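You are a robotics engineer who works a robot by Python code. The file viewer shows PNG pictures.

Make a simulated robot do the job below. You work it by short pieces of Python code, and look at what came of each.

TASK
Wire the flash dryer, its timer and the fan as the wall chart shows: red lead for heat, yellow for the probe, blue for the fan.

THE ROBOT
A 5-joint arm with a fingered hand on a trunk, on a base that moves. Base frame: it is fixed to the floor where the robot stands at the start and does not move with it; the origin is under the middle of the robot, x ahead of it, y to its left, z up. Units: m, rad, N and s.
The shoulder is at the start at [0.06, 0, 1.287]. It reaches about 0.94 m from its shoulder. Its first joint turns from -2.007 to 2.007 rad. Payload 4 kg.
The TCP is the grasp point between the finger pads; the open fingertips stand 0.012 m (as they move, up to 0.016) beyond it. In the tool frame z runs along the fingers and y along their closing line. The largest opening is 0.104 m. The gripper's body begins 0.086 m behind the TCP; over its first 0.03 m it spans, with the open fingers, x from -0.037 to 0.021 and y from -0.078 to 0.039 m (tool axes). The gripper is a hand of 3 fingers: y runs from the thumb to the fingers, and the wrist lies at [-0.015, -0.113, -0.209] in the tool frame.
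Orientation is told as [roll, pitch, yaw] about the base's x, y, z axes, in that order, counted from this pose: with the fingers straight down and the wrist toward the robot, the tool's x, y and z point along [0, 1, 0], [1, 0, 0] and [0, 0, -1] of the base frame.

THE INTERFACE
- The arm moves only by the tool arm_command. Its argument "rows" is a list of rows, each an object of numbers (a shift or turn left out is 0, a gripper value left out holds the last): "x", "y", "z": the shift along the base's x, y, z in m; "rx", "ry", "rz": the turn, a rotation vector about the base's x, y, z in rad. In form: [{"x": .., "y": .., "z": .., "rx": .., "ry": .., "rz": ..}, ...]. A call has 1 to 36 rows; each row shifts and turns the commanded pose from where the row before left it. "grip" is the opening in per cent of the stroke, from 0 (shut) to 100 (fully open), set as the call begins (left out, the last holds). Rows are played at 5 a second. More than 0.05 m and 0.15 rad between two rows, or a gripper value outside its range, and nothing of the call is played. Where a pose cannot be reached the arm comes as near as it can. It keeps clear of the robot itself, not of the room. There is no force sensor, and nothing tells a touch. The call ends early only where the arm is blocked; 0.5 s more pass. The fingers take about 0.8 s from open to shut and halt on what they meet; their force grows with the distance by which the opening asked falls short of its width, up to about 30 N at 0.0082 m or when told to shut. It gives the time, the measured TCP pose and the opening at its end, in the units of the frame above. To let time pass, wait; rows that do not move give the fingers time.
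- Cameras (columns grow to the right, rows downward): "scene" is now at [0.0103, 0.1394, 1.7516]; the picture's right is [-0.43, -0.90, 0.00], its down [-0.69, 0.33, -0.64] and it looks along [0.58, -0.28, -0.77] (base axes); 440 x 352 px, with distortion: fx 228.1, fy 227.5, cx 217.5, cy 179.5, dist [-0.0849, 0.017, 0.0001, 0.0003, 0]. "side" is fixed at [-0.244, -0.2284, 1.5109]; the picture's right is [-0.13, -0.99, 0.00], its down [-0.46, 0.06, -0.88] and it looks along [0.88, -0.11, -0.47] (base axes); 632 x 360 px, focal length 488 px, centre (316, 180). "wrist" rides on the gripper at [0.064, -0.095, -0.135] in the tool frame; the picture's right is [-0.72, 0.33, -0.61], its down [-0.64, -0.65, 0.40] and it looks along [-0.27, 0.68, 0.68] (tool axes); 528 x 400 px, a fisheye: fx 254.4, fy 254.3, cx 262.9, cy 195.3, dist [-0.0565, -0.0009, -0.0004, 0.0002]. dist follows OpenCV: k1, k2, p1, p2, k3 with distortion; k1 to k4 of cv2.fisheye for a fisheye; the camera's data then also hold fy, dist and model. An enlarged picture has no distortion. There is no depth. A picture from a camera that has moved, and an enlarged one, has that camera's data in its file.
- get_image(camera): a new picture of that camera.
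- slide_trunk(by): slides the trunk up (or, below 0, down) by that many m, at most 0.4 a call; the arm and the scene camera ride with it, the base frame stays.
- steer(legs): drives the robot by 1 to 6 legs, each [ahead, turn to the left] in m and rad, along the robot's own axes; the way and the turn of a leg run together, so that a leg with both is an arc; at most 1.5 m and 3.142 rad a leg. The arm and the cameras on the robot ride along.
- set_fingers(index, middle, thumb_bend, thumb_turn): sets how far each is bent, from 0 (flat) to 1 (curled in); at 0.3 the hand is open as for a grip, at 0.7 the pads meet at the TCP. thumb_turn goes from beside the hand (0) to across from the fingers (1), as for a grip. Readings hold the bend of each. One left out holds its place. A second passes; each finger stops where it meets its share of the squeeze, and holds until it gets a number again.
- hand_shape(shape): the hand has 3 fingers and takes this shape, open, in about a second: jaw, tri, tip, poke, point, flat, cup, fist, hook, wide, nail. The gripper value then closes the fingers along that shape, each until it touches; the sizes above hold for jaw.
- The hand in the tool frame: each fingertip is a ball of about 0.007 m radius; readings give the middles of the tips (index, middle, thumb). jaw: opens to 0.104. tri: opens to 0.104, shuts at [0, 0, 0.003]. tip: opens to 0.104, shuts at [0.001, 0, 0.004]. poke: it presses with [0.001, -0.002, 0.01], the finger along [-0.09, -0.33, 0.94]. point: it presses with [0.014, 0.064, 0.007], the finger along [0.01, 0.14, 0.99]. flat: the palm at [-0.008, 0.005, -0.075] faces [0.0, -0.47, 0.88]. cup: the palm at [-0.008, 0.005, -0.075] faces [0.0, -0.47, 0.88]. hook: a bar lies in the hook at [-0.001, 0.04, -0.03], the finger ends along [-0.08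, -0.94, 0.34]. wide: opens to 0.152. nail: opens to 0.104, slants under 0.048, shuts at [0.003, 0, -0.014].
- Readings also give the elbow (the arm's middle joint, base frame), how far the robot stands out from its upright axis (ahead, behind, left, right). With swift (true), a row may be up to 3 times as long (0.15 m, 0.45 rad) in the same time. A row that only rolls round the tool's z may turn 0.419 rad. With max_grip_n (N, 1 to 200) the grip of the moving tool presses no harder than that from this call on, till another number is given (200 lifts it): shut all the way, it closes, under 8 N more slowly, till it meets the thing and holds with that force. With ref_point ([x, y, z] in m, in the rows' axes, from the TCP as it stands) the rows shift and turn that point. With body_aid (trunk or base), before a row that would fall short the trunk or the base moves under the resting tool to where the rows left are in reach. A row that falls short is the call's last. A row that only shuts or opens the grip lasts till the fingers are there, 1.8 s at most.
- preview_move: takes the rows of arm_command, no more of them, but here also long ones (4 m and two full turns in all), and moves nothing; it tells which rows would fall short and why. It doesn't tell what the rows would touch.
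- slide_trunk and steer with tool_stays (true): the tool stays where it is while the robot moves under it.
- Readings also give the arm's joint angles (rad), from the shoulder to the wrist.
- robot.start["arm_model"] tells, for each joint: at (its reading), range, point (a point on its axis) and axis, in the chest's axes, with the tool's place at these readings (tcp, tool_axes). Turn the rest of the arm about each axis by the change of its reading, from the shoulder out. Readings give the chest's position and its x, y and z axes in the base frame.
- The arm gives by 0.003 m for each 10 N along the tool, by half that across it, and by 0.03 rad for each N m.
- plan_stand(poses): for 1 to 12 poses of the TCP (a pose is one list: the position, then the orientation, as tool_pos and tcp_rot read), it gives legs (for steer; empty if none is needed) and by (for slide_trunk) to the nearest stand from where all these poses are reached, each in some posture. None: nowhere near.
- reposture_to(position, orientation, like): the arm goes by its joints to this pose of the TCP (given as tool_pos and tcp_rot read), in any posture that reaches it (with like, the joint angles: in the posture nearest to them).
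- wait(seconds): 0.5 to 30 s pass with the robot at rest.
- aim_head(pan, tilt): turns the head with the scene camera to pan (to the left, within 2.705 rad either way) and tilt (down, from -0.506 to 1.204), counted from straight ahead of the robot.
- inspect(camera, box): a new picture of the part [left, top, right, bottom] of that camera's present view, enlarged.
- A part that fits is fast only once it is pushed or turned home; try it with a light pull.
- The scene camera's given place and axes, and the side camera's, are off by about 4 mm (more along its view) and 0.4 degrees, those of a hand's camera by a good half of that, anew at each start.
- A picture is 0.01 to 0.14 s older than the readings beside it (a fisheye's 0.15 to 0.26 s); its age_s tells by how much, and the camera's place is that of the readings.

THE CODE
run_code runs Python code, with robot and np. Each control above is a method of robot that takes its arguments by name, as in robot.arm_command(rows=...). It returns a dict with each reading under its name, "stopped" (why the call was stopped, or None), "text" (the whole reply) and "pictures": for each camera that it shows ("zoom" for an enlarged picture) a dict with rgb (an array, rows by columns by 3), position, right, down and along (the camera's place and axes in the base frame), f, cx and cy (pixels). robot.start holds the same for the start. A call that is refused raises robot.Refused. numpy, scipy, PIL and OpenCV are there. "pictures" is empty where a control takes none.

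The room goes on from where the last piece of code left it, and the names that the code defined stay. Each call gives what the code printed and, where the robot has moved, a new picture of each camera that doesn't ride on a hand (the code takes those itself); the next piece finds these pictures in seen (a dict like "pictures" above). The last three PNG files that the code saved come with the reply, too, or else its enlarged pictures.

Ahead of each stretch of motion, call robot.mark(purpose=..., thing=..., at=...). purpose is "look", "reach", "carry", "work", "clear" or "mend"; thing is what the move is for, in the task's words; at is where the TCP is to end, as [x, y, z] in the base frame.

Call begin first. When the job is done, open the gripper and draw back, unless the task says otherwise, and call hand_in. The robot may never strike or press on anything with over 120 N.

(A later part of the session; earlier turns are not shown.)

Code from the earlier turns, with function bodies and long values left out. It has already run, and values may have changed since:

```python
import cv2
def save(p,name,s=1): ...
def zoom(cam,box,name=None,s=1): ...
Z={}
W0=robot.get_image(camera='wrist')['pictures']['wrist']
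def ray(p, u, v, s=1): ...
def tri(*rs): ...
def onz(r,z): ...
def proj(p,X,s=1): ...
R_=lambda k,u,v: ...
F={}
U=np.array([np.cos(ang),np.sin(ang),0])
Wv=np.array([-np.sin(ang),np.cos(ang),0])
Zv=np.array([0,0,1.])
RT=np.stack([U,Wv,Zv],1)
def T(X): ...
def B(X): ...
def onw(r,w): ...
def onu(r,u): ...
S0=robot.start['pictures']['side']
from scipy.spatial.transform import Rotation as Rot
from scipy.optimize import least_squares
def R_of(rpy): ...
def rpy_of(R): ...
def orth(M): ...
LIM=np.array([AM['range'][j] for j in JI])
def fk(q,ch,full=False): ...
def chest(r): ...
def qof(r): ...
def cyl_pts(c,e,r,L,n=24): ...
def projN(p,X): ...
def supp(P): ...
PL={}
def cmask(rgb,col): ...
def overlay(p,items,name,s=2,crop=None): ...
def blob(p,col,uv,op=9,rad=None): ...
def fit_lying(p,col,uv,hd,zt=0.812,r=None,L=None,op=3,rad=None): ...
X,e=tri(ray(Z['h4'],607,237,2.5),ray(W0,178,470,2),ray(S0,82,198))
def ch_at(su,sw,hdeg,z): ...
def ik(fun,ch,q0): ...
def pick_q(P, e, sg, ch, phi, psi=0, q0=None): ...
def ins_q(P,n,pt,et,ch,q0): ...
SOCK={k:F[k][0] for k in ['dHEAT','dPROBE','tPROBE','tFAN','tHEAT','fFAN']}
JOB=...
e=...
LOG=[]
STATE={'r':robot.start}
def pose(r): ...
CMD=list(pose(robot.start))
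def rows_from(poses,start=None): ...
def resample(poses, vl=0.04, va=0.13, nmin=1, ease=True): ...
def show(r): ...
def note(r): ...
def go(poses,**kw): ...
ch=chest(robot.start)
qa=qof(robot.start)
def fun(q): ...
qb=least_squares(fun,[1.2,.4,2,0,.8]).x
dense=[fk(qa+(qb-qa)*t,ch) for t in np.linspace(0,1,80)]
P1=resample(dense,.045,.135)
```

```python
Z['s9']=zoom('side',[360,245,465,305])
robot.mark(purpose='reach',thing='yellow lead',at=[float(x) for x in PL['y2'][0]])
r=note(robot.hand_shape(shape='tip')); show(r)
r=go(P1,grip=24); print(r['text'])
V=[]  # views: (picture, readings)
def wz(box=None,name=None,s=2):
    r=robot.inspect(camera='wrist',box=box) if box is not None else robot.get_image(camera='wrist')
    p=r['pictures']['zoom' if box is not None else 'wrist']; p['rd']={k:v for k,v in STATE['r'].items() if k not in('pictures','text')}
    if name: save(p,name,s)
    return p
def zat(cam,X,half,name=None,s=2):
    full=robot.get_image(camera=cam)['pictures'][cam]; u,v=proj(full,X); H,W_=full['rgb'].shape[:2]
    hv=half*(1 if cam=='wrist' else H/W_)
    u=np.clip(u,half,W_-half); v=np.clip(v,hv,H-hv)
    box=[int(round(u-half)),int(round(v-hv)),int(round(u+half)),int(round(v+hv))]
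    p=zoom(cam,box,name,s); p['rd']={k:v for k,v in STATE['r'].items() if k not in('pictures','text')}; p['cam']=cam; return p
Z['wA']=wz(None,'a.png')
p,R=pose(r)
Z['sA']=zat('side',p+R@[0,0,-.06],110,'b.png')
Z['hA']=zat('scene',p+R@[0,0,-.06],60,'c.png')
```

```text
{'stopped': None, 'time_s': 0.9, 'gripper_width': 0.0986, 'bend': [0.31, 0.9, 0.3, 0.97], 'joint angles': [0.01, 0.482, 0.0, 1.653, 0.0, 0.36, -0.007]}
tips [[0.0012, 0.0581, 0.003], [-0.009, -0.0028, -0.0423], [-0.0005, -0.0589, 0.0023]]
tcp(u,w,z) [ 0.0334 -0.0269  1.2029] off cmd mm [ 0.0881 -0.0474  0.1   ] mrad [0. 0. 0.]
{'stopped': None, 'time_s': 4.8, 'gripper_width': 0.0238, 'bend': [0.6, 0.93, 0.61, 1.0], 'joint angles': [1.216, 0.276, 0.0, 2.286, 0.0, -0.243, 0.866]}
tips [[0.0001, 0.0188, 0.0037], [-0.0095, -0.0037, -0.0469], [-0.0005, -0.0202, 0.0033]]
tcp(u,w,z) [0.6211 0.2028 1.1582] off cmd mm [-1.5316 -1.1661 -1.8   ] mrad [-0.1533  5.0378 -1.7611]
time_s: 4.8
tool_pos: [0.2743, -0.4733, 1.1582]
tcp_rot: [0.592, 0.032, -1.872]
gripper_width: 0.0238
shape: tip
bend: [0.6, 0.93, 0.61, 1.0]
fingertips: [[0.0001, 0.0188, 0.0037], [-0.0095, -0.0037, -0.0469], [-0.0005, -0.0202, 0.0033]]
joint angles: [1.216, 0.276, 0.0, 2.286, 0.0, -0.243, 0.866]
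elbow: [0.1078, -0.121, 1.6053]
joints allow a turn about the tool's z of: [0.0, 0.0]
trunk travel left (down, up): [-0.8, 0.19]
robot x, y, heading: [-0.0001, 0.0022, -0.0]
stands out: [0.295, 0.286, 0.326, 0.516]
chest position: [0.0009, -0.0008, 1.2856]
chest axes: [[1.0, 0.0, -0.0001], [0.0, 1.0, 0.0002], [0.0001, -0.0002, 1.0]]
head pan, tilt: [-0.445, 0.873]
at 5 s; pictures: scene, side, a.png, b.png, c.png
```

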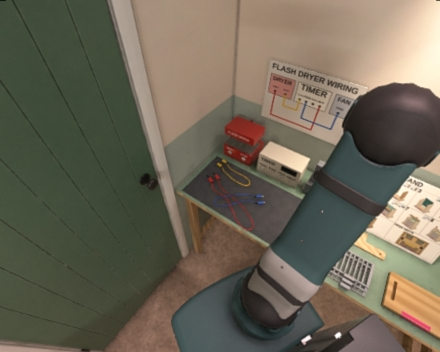

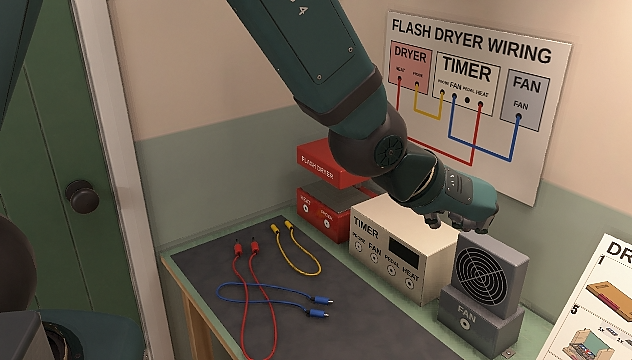

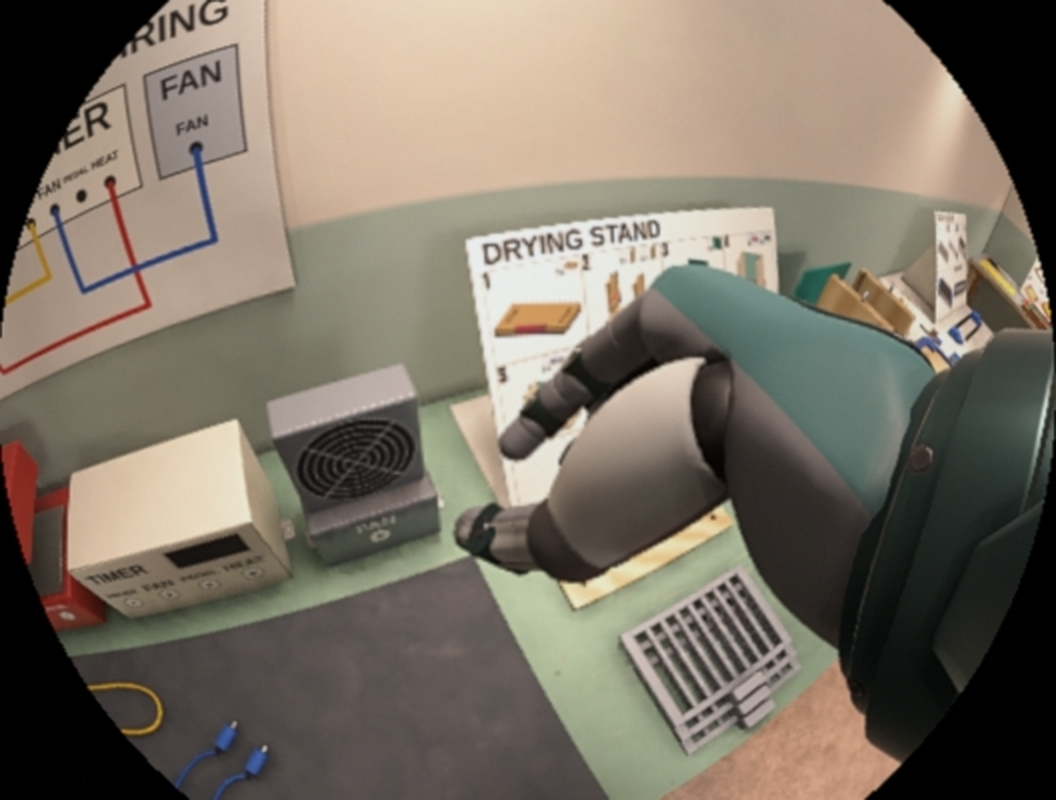

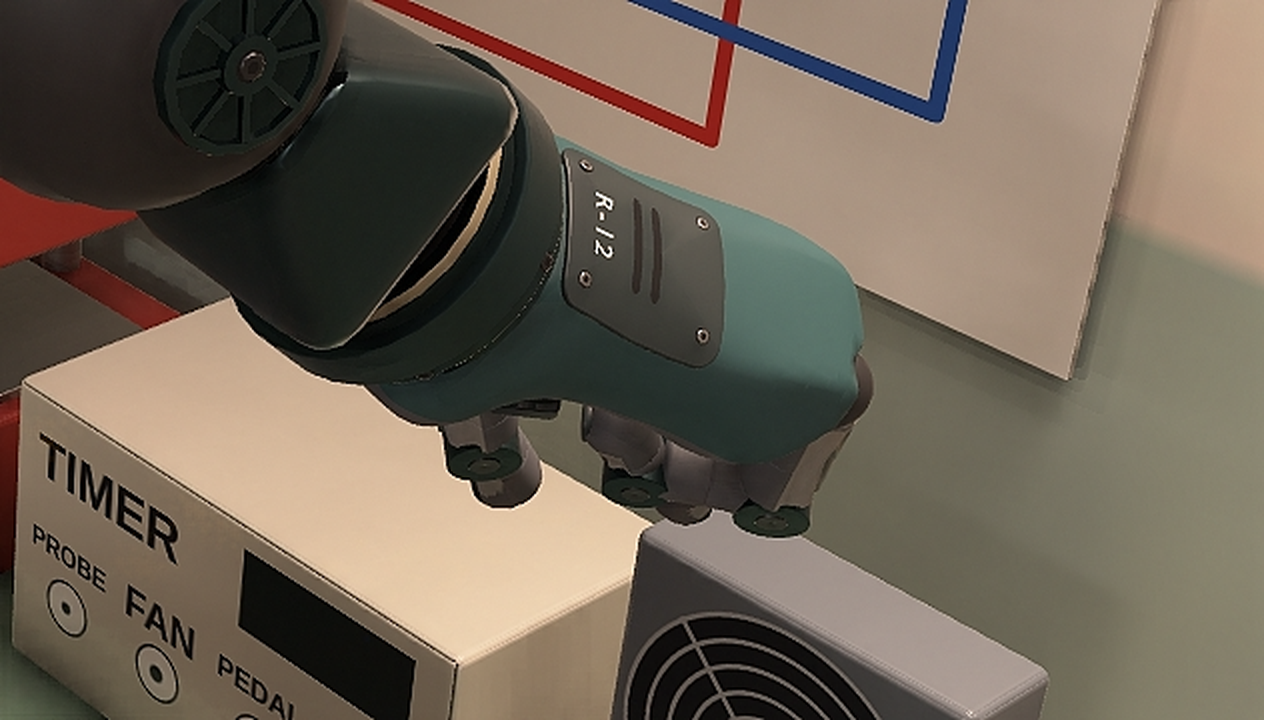

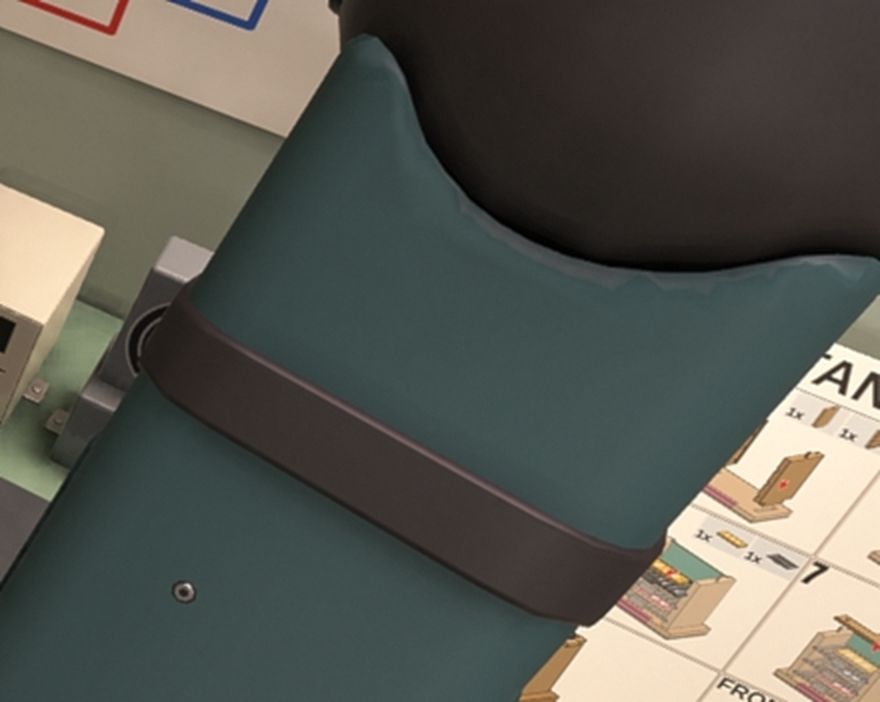

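```python
def ring_fit(p,X,rad=0.0115,dbg=None):
    """centre of a socket's dark outer ring + hole, by fitting the projected circle on the panel plane"""
    g=cv2.cvtColor(p['rgb'],cv2.COLOR_RGB2GRAY).astype(np.float32)
    from scipy.ndimage import map_coordinates,gaussian_filter
    t=np.linspace(0,2*np.pi,72,endpoint=False); C=np.outer(np.cos(t),U)+np.outer(np.sin(t),Zv)
    lg=np.log(gaussian_filter(g,.6)+10)
    def samp(Xc,r): uv=projN(p,Xc+r*C); return map_coordinates(lg,[uv[:,1]-.5,uv[:,0]-.5],order=1,mode='nearest')
    def score(du,dz,r):
        Xc=X+du*U+dz*Zv
        return np.minimum(samp(Xc,r*.85)-samp(Xc,r),.5).mean()+0.6*np.minimum(samp(Xc,r*.55)[::3]-samp(Xc,r*.1)[::3],1.).mean()
    best=max(((score(a,b,rad),a,b) for a in np.arange(-.016,.0161,.001) for b in np.arange(-.016,.0161,.001)))
    Xc=X+best[1]*U+best[2]*Zv
    for it in range(3):
        # edge white disc -> dark ring along radial lines
        rs=np.linspace(rad*.7,rad*1.08,60); prof=np.array([samp(Xc,r) for r in rs]); gr=-np.gradient(prof,axis=0)
        k=gr.argmax(0); w=gr.max(0); ed=[]
        for j in range(len(t)):
            lo,hi=max(k[j]-6,0),min(k[j]+7,60); ww=np.maximum(gr[lo:hi,j]-.4*w[j],0)+1e-12; ed.append((rs[lo:hi]*ww).sum()/ww.sum())
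        ed=np.array(ed); A=np.stack([np.ones_like(t),np.cos(t),np.sin(t)],1); wt=np.clip(w/np.median(w),0,1)
        o=least_squares(lambda x:(A@x-ed)*wt*1e3,[rad*.92,0,0],loss='cauchy',f_scale=.15,x_scale=1e-3); Xc=Xc+o.x[1]*U+o.x[2]*Zv
    return proj(p,Xc),o.x[0],np.median(np.abs(o.fun)),Xc
SK={k:F[k][0].copy() for k in ['dHEAT','dPROBE','tPROBE','tFAN','tPEDAL','tHEAT','fFAN']}
OBS=[]
def add_sock(p,cam,names,name=None,rd=None,guess=None):
    its=[]
    for k in names:
        uv,r,res,Xc=ring_fit(p,(guess or SK)[k]); print(cam,k,uv.round(2),'r',round(r*1e3,2),'res',round(res,3),T(Xc))
        OBS.append(dict(cam=cam,p={a:b for a,b in p.items() if a!='rgb'},k=k,uv=uv,t=STATE['r']['time_s'] if rd is None else rd['time_s'],rd=rd or p.get('rd')))
        t=np.linspace(0,2*np.pi,30); its+=[Xc,Xc+r*(np.outer(np.cos(t),U)+np.outer(np.sin(t),Zv))]
    return overlay(p,its,name)
rd0={k:v for k,v in robot.start.items() if k not in('pictures','text')}
add_sock(Z['s3'],'side',['dHEAT','dPROBE'],rd=rd0);add_sock(Z['s4'],'side',['tPROBE','tFAN','tPEDAL'],'a.png',rd=rd0);add_sock(Z['s9'],'side',['tHEAT'],rd=rd0);add_sock(Z['s5'],'side',['fFAN'],rd=rd0)
add_sock(Z['w1'],'wrist',['dHEAT','dPROBE','tPROBE','tFAN','tPEDAL','tHEAT'],rd=rd0)
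Z['hB']=zat('scene',(SK['dHEAT']+SK['tHEAT'])/2,40); add_sock(Z['hB'],'scene',['dHEAT','dPROBE','tPROBE','tFAN','tPEDAL','tHEAT'],'b.png')
Z['wB']=zat('wrist',SK['tPEDAL'],50); add_sock(Z['wB'],'wrist',['tPROBE','tFAN','tPEDAL','tHEAT'],'c.png')
Z['wC']=zat('wrist',SK['fFAN'],44); _=add_sock(Z['wC'],'wrist',['fFAN'])
```

```text
side dHEAT [125.83 200.29] r 11.17 res 0.067 [0.0599 0.3567 0.8508]
side dPROBE [251.85 291.71] r 11.13 res 0.05 [0.1519 0.3562 0.8522]
side tPROBE [142.71 130.34] r 11.11 res 0.048 [0.2735 0.3563 0.8534]
side tFAN [236.77 198.66] r 11.11 res 0.04 [0.3268 0.3566 0.8535]
side tPEDAL [339.63 273.36] r 11.15 res 0.043 [0.3813 0.3567 0.854 ]
side tHEAT [298.44 232.33] r 11.03 res 0.047 [0.4356 0.3559 0.8554]
side fFAN [270.73 203.62] r 11.25 res 0.041 [0.5703 0.3663 0.8456]
wrist dHEAT [335.66 158.9 ] r 11.58 res 0.343 [0.0595 0.3567 0.849 ]
wrist dPROBE [342.67 223.27] r 11.49 res 0.338 [0.1513 0.3562 0.8502]
wrist tPROBE [354.02 325.67] r 10.6 res 0.315 [0.2732 0.3563 0.8517]
wrist tFAN [359.78 378.37] r 10.74 res 0.284 [0.3269 0.3566 0.8518]
wrist tPEDAL [366.41 437.8 ] r 10.8 res 0.244 [0.3812 0.3567 0.8525]
wrist tHEAT [373.5  503.12] r 10.72 res 0.214 [0.4341 0.3559 0.8537]
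scene dHEAT [ 59.64 101.86] r 11.54 res 0.246 [0.0529 0.3567 0.8504]
scene dPROBE [133.03 137.49] r 11.4 res 0.187 [0.1448 0.3562 0.8515]
scene tPROBE [237.29 188.07] r 10.65 res 0.191 [0.2667 0.3563 0.8523]
scene tFAN [285.69 211.56] r 10.71 res 0.129 [0.3202 0.3566 0.8522]
scene tPEDAL [336.79 236.36] r 10.72 res 0.159 [0.3749 0.3567 0.8526]
scene tHEAT [388.6  261.38] r 10.67 res 0.112 [0.4285 0.3559 0.8539]
wrist tPROBE [179.74 261.12] r 11.0 res 0.141 [0.2725 0.3563 0.852 ]
wrist tFAN [274.12 225.58] r 10.99 res 0.148 [0.3261 0.3566 0.8516]
wrist tPEDAL [360.62 192.99] r 10.9 res 0.229 [0.3811 0.3567 0.8518]
wrist tHEAT [437.78 163.97] r 10.8 res 0.192 [0.4357 0.3559 0.8535]
wrist fFAN [322.24 232.95] r 11.69 res 0.049 [0.5781 0.3663 0.8341]
at 5 s; pictures: a.png, b.png, c.png
```

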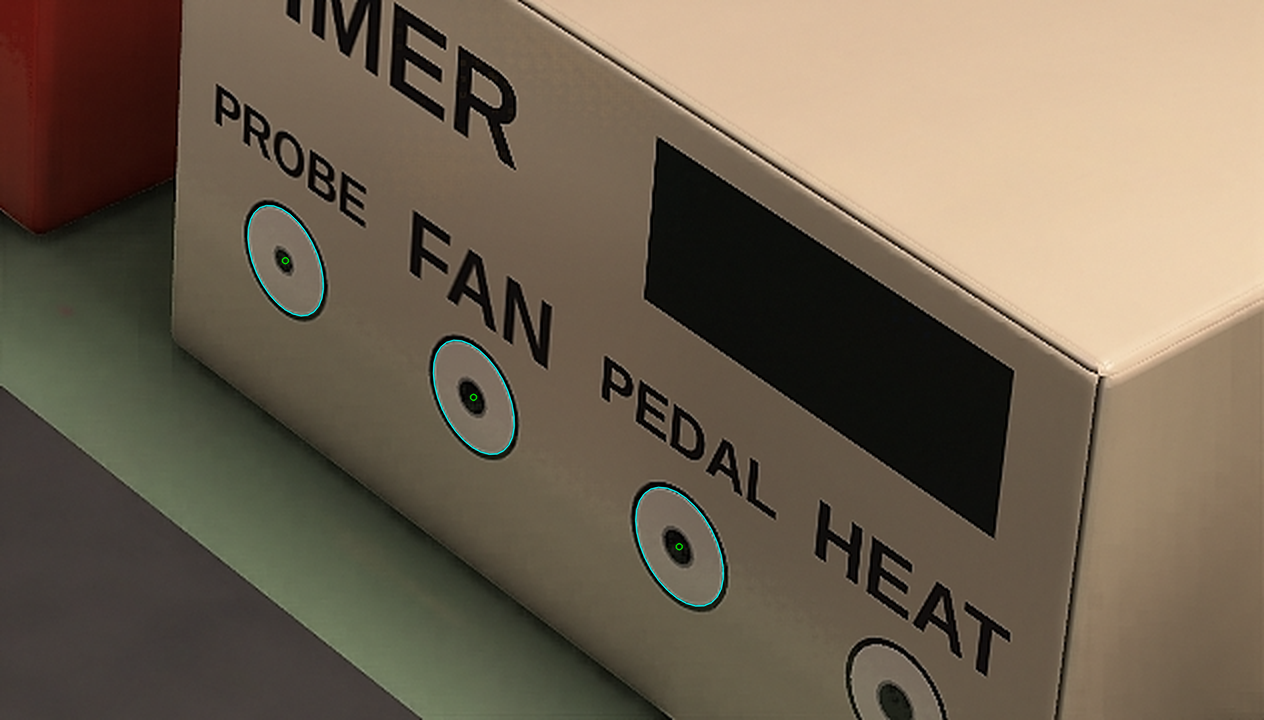

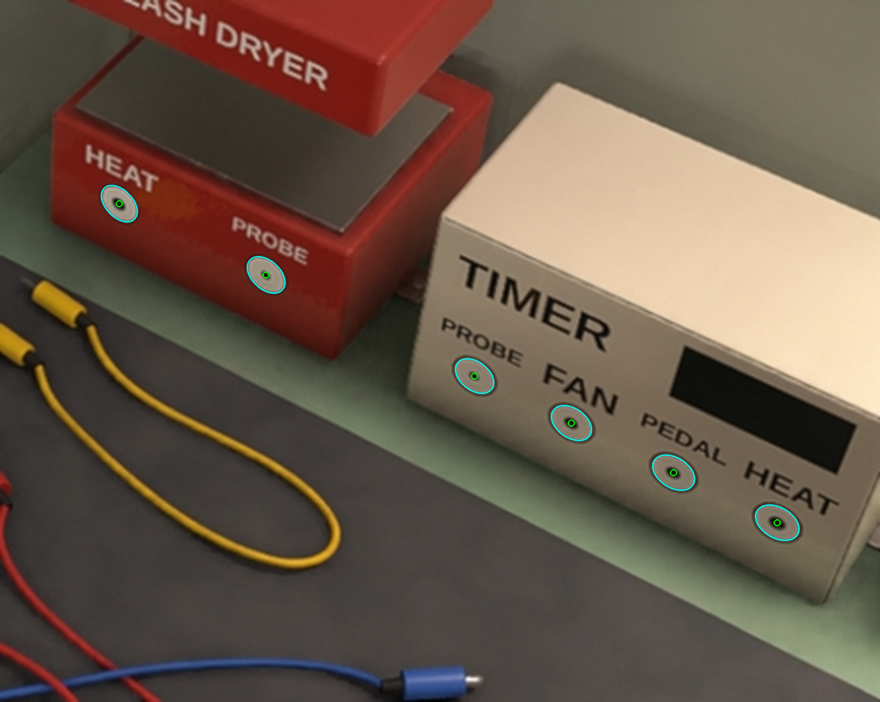

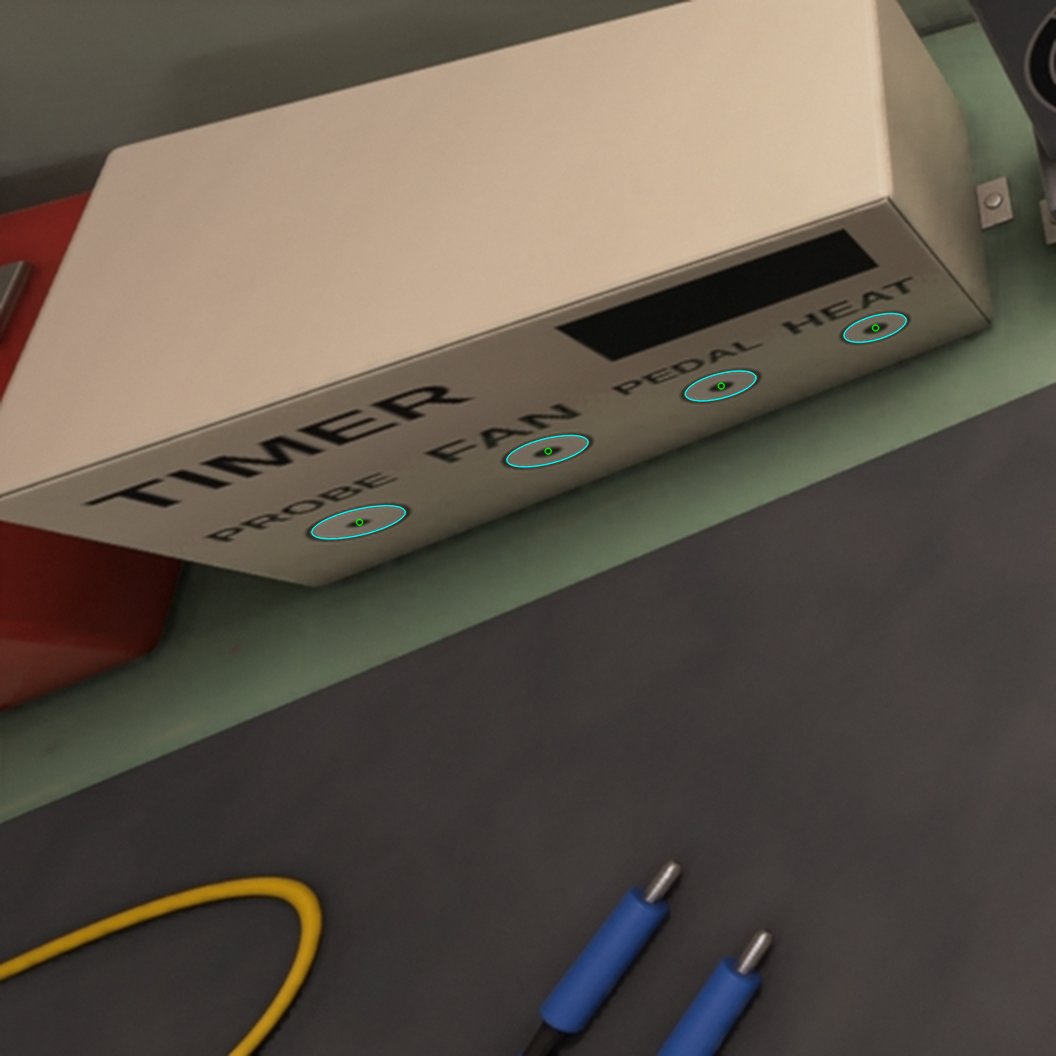

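```python
r=note(robot.steer(legs=[[0,0.675],[0.223,0],[0,-0.44]])); CMD[:]=pose(r); show(r); print(r['text'])
print('centre',T(r['chest position']))
Z['wD']=wz(None,'a.png')
```

```text
{'stopped': None, 'time_s': 9.6, 'gripper_width': 0.0238, 'bend': [0.6, 0.93, 0.61, 1.0], 'joint angles': [1.216, 0.276, 0.0, 2.286, 0.0, -0.243, 0.862]}
tips [[0.0001, 0.0188, 0.0037], [-0.0095, -0.0037, -0.0469], [-0.0005, -0.0202, 0.0033]]
tcp(u,w,z) [0.2884 0.1511 1.1582] off cmd mm [0. 0. 0.] mrad [0. 0. 0.]
time_s: 9.6
tool_pos: [0.5428, -0.2703, 1.1582]
tcp_rot: [0.591, 0.031, -1.66]
gripper_width: 0.0238
shape: tip
bend: [0.6, 0.93, 0.61, 1.0]
fingertips: [[0.0001, 0.0188, 0.0037], [-0.0095, -0.0037, -0.0469], [-0.0005, -0.0202, 0.0033]]
joint angles: [1.216, 0.276, 0.0, 2.286, 0.0, -0.243, 0.862]
elbow: [0.3018, 0.0424, 1.6023]
trunk travel left (down, up): [-0.8, 0.19]
robot x, y, heading: [0.179, 0.1376, 0.209]
stands out: [0.295, 0.286, 0.326, 0.515]
chest position: [0.1769, 0.1366, 1.2869]
chest axes: [[0.9781, 0.208, 0.0], [-0.208, 0.9781, 0.0], [0.0, 0.0, 1.0]]
head pan, tilt: [-0.445, 0.873]
centre [ 0.4181 -0.3805  1.2869]
at 10 s; pictures: scene, side, a.png
```

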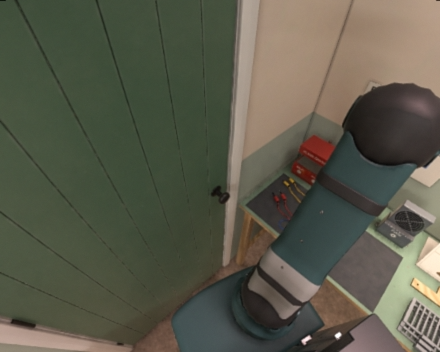

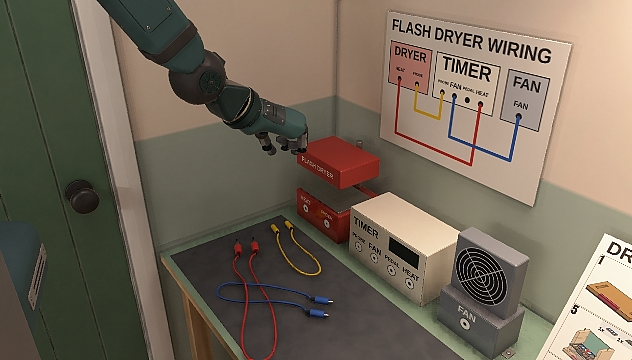

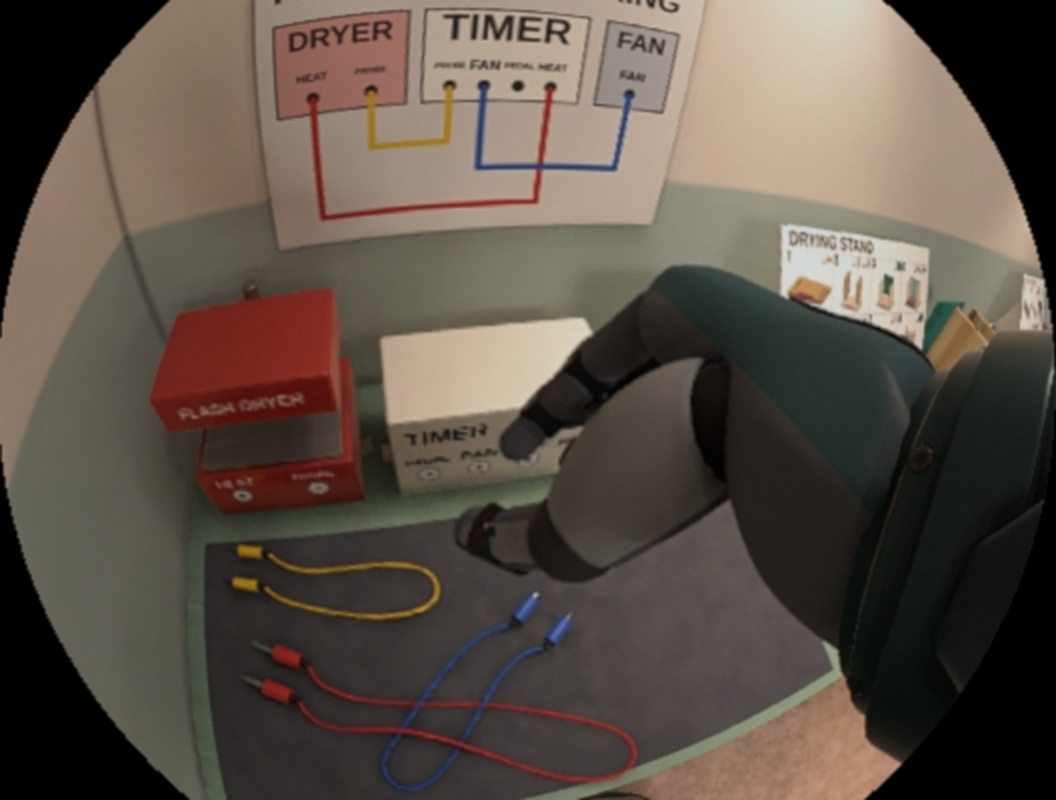

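```python
SK['fFAN']=B([0.561,0.3565,0.855])
Z['wE']=zat('wrist',(SK['dHEAT']+SK['dPROBE'])/2,44); add_sock(Z['wE'],'wrist',['dHEAT','dPROBE'])
Z['wF']=zat('wrist',SK['tPROBE'],44); add_sock(Z['wF'],'wrist',['tPROBE','tFAN'])
Z['wG']=zat('wrist',PL['y1'][0],44)
r=note(robot.slide_trunk(by=-0.165)); CMD[:]=pose(r); show(r); print(r['chest position'],r['chest axes'])
Z['wH']=wz(None,'a.png')
Z['wI']=zat('wrist',(SK['dHEAT']+SK['dPROBE'])/2,50); add_sock(Z['wI'],'wrist',['dHEAT','dPROBE'],'b.png')
Z['wJ']=zat('wrist',(SK['tPROBE']+SK['tFAN'])/2,44); add_sock(Z['wJ'],'wrist',['tPROBE','tFAN'])
p,R=pose(r); Z['sB']=zat('side',p+R@[0,0,-.03],53,'c.png')
```

```text
wrist dHEAT [208.97 242.7 ] r 11.36 res 0.065 [0.0594 0.3567 0.8534]
wrist dPROBE [410.67 210.62] r 11.31 res 0.056 [0.1516 0.3562 0.8552]
wrist tPROBE [284.51 240.38] r 11.1 res 0.085 [0.2736 0.3563 0.8565]
wrist tFAN [423.13 218.31] r 11.07 res 0.089 [0.3274 0.3566 0.8566]
{'stopped': None, 'time_s': 12.2, 'gripper_width': 0.0238, 'bend': [0.6, 0.93, 0.61, 1.0], 'joint angles': [1.218, 0.279, 0.0, 2.286, 0.0, -0.246, 0.862]}
tips [[0.0001, 0.0188, 0.0037], [-0.0095, -0.0037, -0.0469], [-0.0005, -0.0202, 0.0033]]
tcp(u,w,z) [0.2874 0.1513 0.993 ] off cmd mm [0. 0. 0.] mrad [0. 0. 0.]
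[0.177, 0.136, 1.1237] [[0.9779, 0.2092, 0.0], [-0.2092, 0.9779, 0.0003], [0.0001, -0.0003, 1.0]]
wrist dHEAT [193.13 264.85] r 11.4 res 0.049 [0.059  0.3567 0.8557]
wrist dPROBE [421.28 241.17] r 11.36 res 0.048 [0.1514 0.3562 0.8569]
wrist tPROBE [184.58 266.93] r 11.23 res 0.036 [0.2734 0.3563 0.858 ]
wrist tFAN [373.95 247.27] r 11.2 res 0.038 [0.3271 0.3566 0.8581]
at 12 s; pictures: scene, side, a.png, b.png, c.png
```

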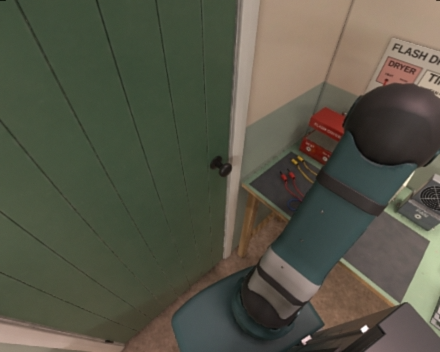

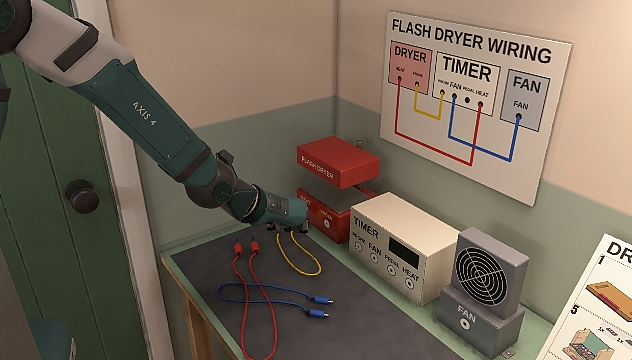

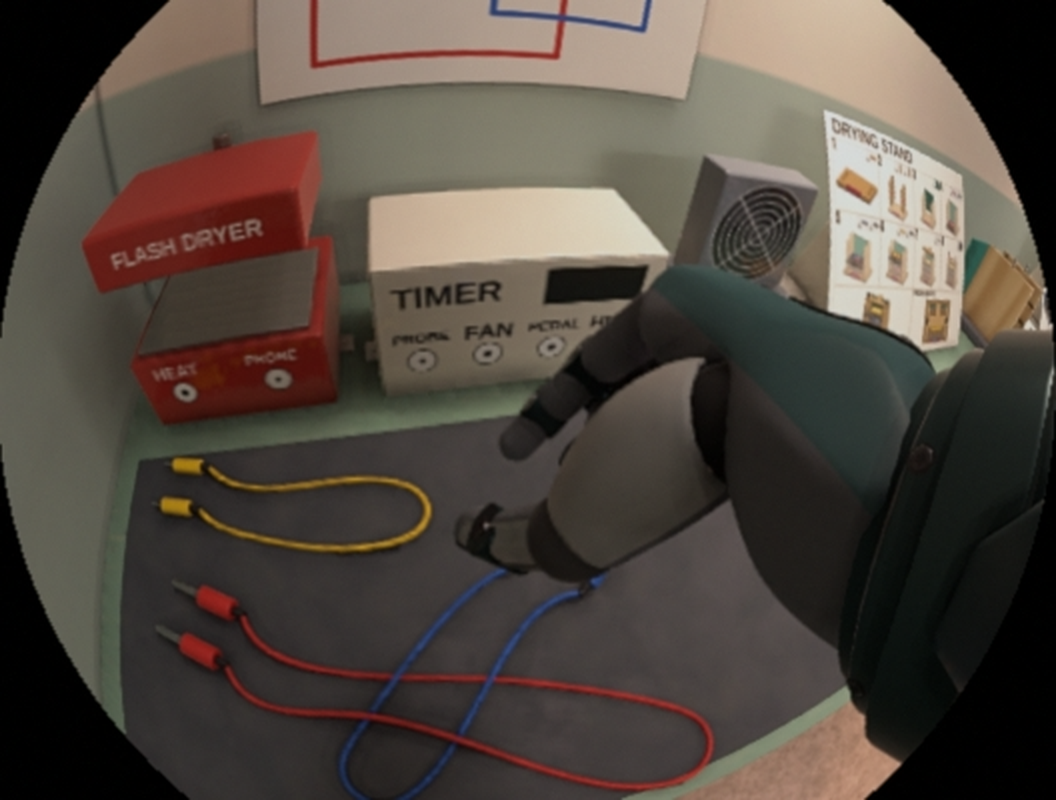

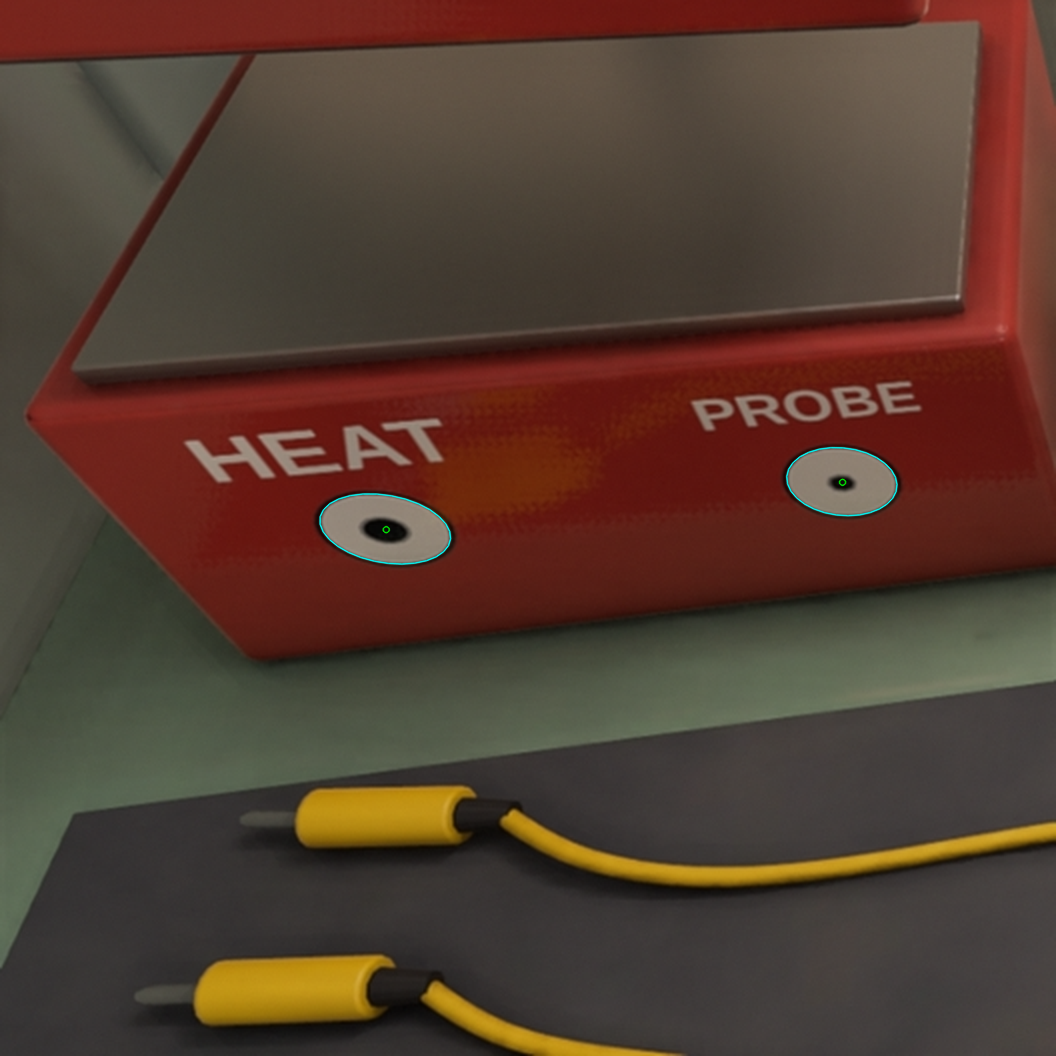

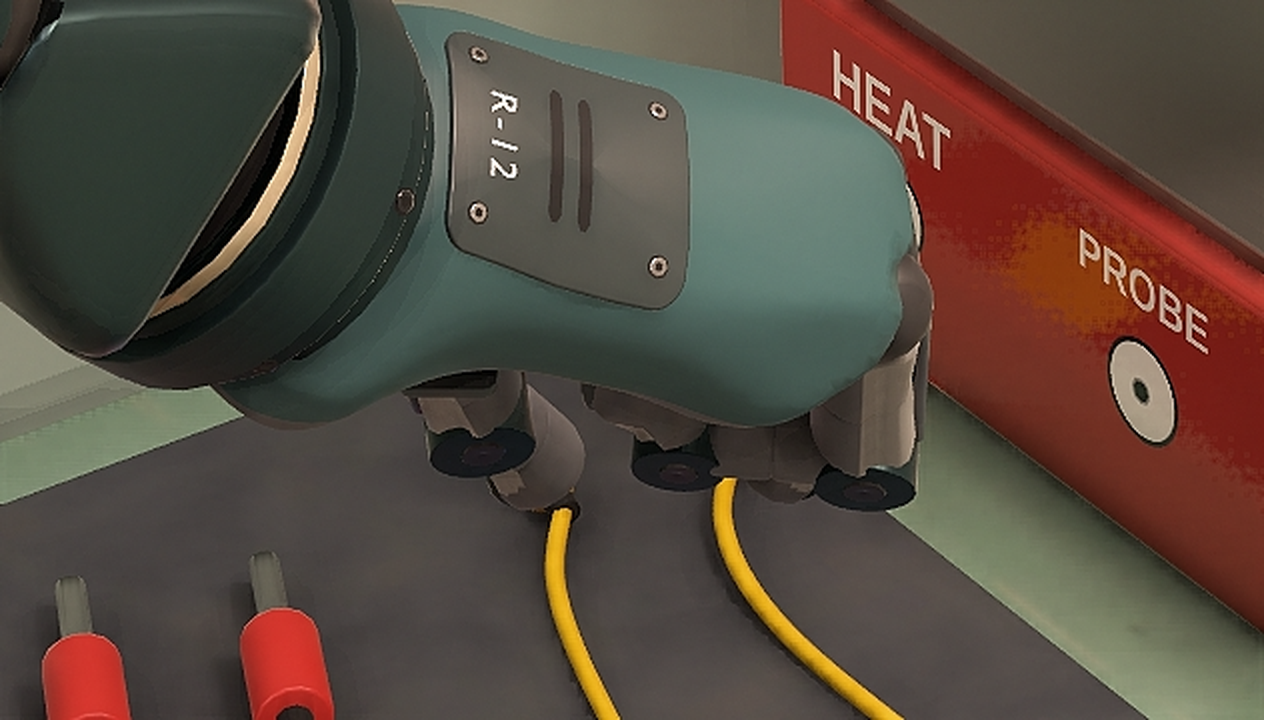

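```python
for k in ['wA','wD','wH']:
    p,R=pose(Z[k]['rd']); print(k,R.T@(Z[k]['position']-p),R.T@Z[k]['along'],R.T@Z[k]['right'])
COBS=[]
def add_cyl(p,cam,n,col,uv=None,op=3,rad=None,rd=None,dirs=None):
    c,e,r,L=PL[n]
    if uv is None: uv=proj(p,c)
    pts=projN(p,cyl_pts(c,e,r,L)); 
    if rad is None: rad=np.linalg.norm(pts-proj(p,c),axis=1).max()*1.15+2
    P=blob(p,col,uv,op,rad); uv=P.mean(0); P=blob(p,col,uv,op,rad)
    COBS.append(dict(cam=cam,p={a:b for a,b in p.items() if a!='rgb'},k=n,s=supp(P)+0.4,t=(rd or p['rd'])['time_s'],dirs=dirs))
for n,k,col,uv,rad in [('y1','s1','y',(358,142),None),('y2','s1','y',(443,118),None),('r1','s1','r',(140,266),40),('r2','s1','r',(240,254),39),('b1','s2','b',(312,153),None),('b2','s2','b',(285,232),None)]:
    add_cyl(Z[k],'side',n,col,uv,rad=rad,rd=rd0)
Z['wK']=zat('wrist',(PL['y1'][0]+PL['y2'][0])/2,44); Z['wL']=zat('wrist',(PL['r1'][0]+PL['r2'][0])/2,44)
for n in ('y1','y2'): add_cyl(Z['wK'],'wrist',n,'y'); add_cyl(Z['wG'],'wrist',n,'y')
for n in ('r1','r2'): add_cyl(Z['wL'],'wrist',n,'r')
add_cyl(Z['w1'],'wrist','b1','b',(250,438),rd=rd0);add_cyl(Z['w1'],'wrist','b2','b',(227,487),rd=rd0)
add_cyl(Z['wB'],'wrist','b1','b',(300,480))
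def corr(p,cam,X,dv=None):
    """picture with its pose corrected: X = shift and turn in the camera's own axes"""
    M=orth(np.stack([p['right'],p['down'],p['along']],1)); x=X[cam]+(0 if dv is None else dv)
    q=dict(p); q['position']=np.array(p['position'])+M@x[:3]; M2=M@Rot.from_rotvec(x[3:]).as_matrix(); q['right'],q['down'],q['along']=M2.T; return q
CAL={c:np.zeros(6) for c in ('side','scene','wrist')}; DV={}
SN=list(SK); PN=list(PL); ZT=0.812; DIM={'y':[.0062,.027],'r':[.0082,.027],'b':[.0068,.028]}
EXTRA=[]
def bundle(verbose=True):
    global ZT
    ts=sorted({o['t'] for o in OBS+COBS if o['cam']=='wrist'})
    x0=np.r_[np.concatenate([CAL[c] for c in CAL]),np.concatenate([SK[k] for k in SN]),ZT,np.ravel([DIM[c] for c in 'yrb']),np.ravel([[PL[n][0][0],PL[n][0][1],np.arctan2(PL[n][1][1],PL[n][1][0])] for n in PN]),np.zeros(6*len(ts))]
    def un(x):
        X={c:x[6*i:6*i+6] for i,c in enumerate(CAL)}; i=18
        S={k:x[i+3*j:i+3*j+3] for j,k in enumerate(SN)}; i+=3*len(SN); zt=x[i]; i+=1
        D={c:x[i+2*j:i+2*j+2] for j,c in enumerate('yrb')}; i+=6
        P={n:(np.array([x[i+3*j],x[i+3*j+1],zt+D[n[0]][0]]),np.array([np.cos(x[i+3*j+2]),np.sin(x[i+3*j+2]),0]),*D[n[0]]) for j,n in enumerate(PN)}; i+=3*len(PN)
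        return X,S,zt,D,P,{t:x[i+6*j:i+6*j+6] for j,t in enumerate(ts)}
    def f(x,parts=False):
        X,S,zt,D,P,dv=un(x); a=[];b=[]
        for o in OBS:
            p=corr(o['p'],o['cam'],X,dv[o['t']] if o['cam']=='wrist' else None); dist=np.linalg.norm(S[o['k']]-p['position'])
            a.append((proj(p,S[o['k']])-o['uv'])/np.hypot(.25,p['f']*8e-5/dist))
        for o in COBS:
            p=corr(o['p'],o['cam'],X,dv[o['t']] if o['cam']=='wrist' else None); dist=np.linalg.norm(P[o['k']][0]-p['position'])
            b.append((supp(projN(p,cyl_pts(*P[o['k']])))-o['s'])[::3]/np.hypot(1.2,p['f']*5e-4/dist))
        pr=[X['side']/np.array([.004,.004,.006,.007,.007,.007]),X['scene']/np.array([.004,.004,.006,.007,.007,.007]),X['wrist']/np.array([.0022,.0022,.003,.004,.004,.004])]
        pr+=[v/np.array([3e-4]*3+[1.2e-3]*3) for v in dv.values()]
        zs=np.array([S[k][2] for k in SN]); pr.append((zs[[1]]-zs[0])/1e-4); pr.append((zs[3:6]-zs[2])/1e-4); pr.append((zs[[2,6]]-zs[0])/3e-3)
        d=S['tHEAT']-S['tPROBE']; pr+= [(S['tFAN']-S['tPROBE']-d/3)/1.5e-4,(S['tPEDAL']-S['tPROBE']-2*d/3)/1.5e-4]
        pr+=[np.atleast_1d(g(X,S,zt,D,P)) for g in EXTRA]
        return (a,b,pr) if parts else np.concatenate(a+b+pr)
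    o=least_squares(f,x0,x_scale=1e-3,loss='soft_l1',f_scale=2.)
    X,S,zt,D,P,dv=un(o.x); CAL.update(X); SK.update(S); DIM.update({c:list(v) for c,v in D.items()}); PL.update(P); ZT=zt; DV.update(dv)
    cov=np.linalg.pinv(o.jac.T@o.jac); sd=np.sqrt(np.diag(cov))
    if verbose:
        a,b,pr=f(o.x,True)
        print('rms',np.sqrt(np.mean(np.square(a))),np.sqrt(np.mean(np.square(b))),'worst',max((np.abs(v).max().round(1),oo['cam'],oo['k'],oo['t']) for v,oo in zip(a,OBS)))
        for i,c in enumerate(CAL): print(c,(CAL[c]*1e3).round(1),(sd[6*i:6*i+6]*1e3).round(1))
        for j,k in enumerate(SN): print(k,T(SK[k]),(sd[18+3*j:21+3*j]*1e3).round(2))
        print('ZT',ZT,sd[18+3*len(SN)],{c:np.round(v,4) for c,v in DIM.items()})
        for n in PN: et=RT.T@PL[n][1]; print(n,T(PL[n][0]),np.degrees(np.arctan2(-et[0],et[1])).round(1))
        for t,v in dv.items(): print(t,(v*1e3).round(2))
bundle()
C_=lambda p,cam: corr(p,cam,CAL,DV.get(p.get('rd',{}).get('time_s')) if cam=='wrist' else None)
overlay(C_(Z['wK'],'wrist'),[cyl_pts(*PL[n]) for n in ('y1','y2')],'a.png');_=overlay(C_(Z['wL'],'wrist'),[cyl_pts(*PL[n]) for n in ('r1','r2')],'b.png')
```

```text
wA [ 0.0632 -0.095  -0.1355] [-0.2689  0.6851  0.677 ] [-0.7175  0.3266 -0.6154]
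wD [ 0.0649 -0.0949 -0.1356] [-0.2714  0.6847  0.6764] [-0.7178  0.3242 -0.6162]
wH [ 0.0644 -0.0951 -0.1359] [-0.2687  0.6842  0.678 ] [-0.7179  0.3272 -0.6145]
rms 0.3492139390625936 0.487419770497791 worst (np.float64(0.8), 'side', 'tPROBE', 0.0)
side [ 2.3 -1.1 -2.7  1.7 -3.2  9.3] [2.4 2.2 2.2 1.4 2.3 2.1]
scene [ 0.7  0.6 -1.8 -0.9  4.   3.9] [3.6 3.6 2.5 2.8 2.9 2.4]
wrist [ 0.9  1.  -0.2 -4.1  3.3  3.3] [1.1 1.2 2.3 1.8 1.7 1.8]
dHEAT [0.0647 0.3504 0.8592] [1.46 1.5  2.61]
dPROBE [0.1551 0.3505 0.8592] [1.34 1.48 2.61]
tPROBE [0.2756 0.351  0.8589] [1.24 1.46 2.59]
tFAN [0.3289 0.3511 0.8589] [1.22 1.47 2.59]
tPEDAL [0.3829 0.3512 0.8589] [1.22 1.49 2.59]
tHEAT [0.4362 0.3512 0.8589] [1.23 1.52 2.59]
fFAN [0.5767 0.3515 0.8587] [1.29 1.67 2.67]
ZT 0.8222790122351765 0.0026352502366721858 {'y': array([0.0061, 0.0276]), 'r': array([0.0081, 0.0276]), 'b': array([0.0067, 0.0278])}
y1 [0.0579 0.2589 0.8284] 81.1
y2 [0.0641 0.2972 0.8284] 81.1
r1 [0.0863 0.1404 0.8304] 66.6
r2 [0.1019 0.1767 0.8304] 66.6
b1 [0.343  0.1973 0.829 ] -49.7
b2 [0.3683 0.1674 0.829 ] -48.9
0.0 [ 0.03 -0.05 -0.06 -0.52  1.88  1.04]
4.8 [-0.09 -0.08 -0.14  0.91 -4.97 -1.42]
9.6 [-0.01  0.04  0.18  0.14  0.39 -0.4 ]
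12.2 [ 0.09  0.11  0.02 -0.86  0.58  1.01]
at 12 s; pictures: a.png, b.png
```

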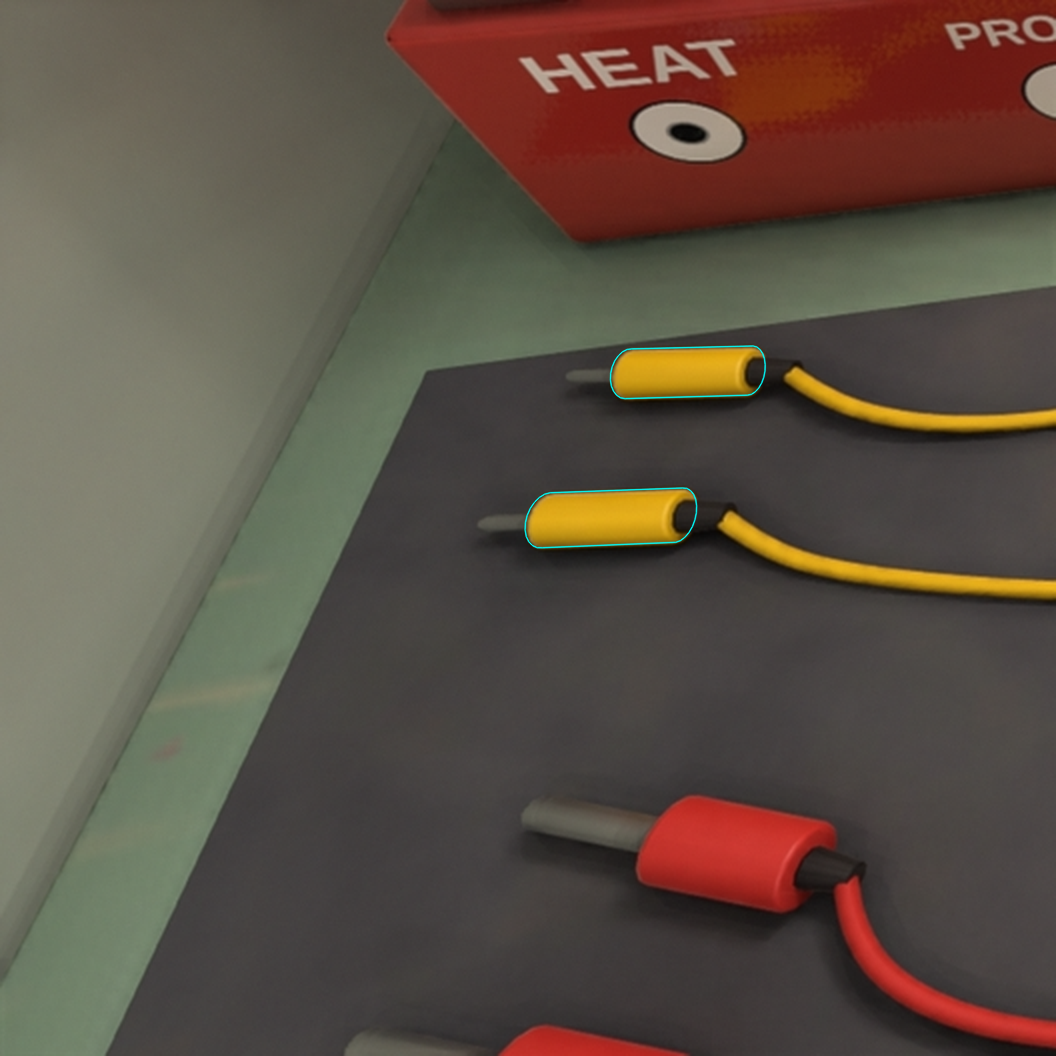

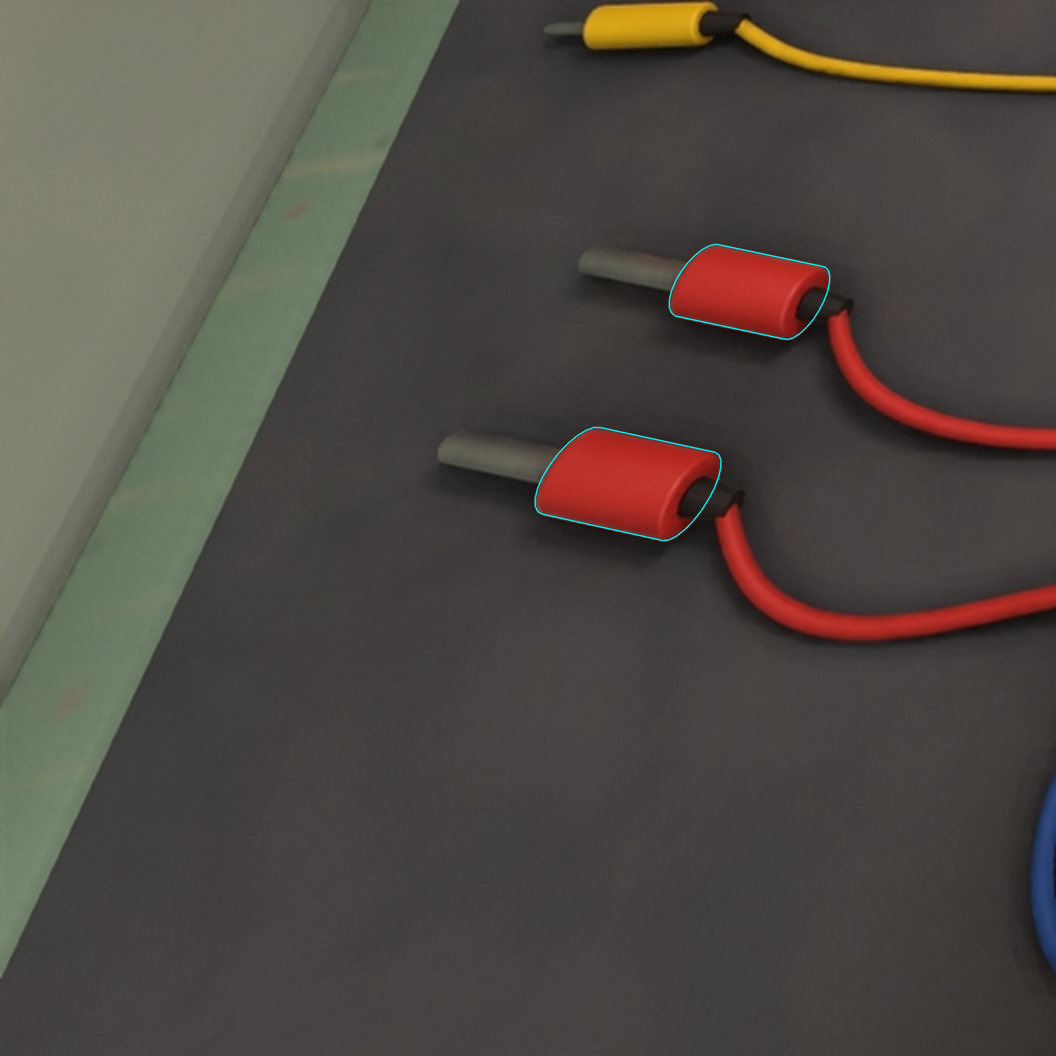

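```python
def ball(c,r=.007,n=200):
    i=np.arange(n)+.5; ph=np.arccos(1-2*i/n); th=np.pi*(1+5**.5)*i
    return c+r*np.stack([np.cos(th)*np.sin(ph),np.sin(th)*np.sin(ph),np.cos(ph)],1)
def tips(rd):
    p,R=pose(rd); return [p+R@np.array(t) for t in rd['fingertips']]
r=STATE['r']; tp=tips(r)
Z['wM']=zat('wrist',(tp[0]+tp[2])/2,50)
overlay(C_(Z['wM'],'wrist'),[ball(t) for t in tp]+tp,'a.png')
_=overlay(C_(Z['sB'],'side'),[ball(t) for t in tp]+tp,'b.png',4,(180,160,480,290))
_=overlay(C_(Z['hs'],'side'),[ball(t) for t in tips(rd0)]+tips(rd0),'c.png',6,(290,210,440,350))
```

```text
at 12 s; pictures: a.png, b.png, c.png
```

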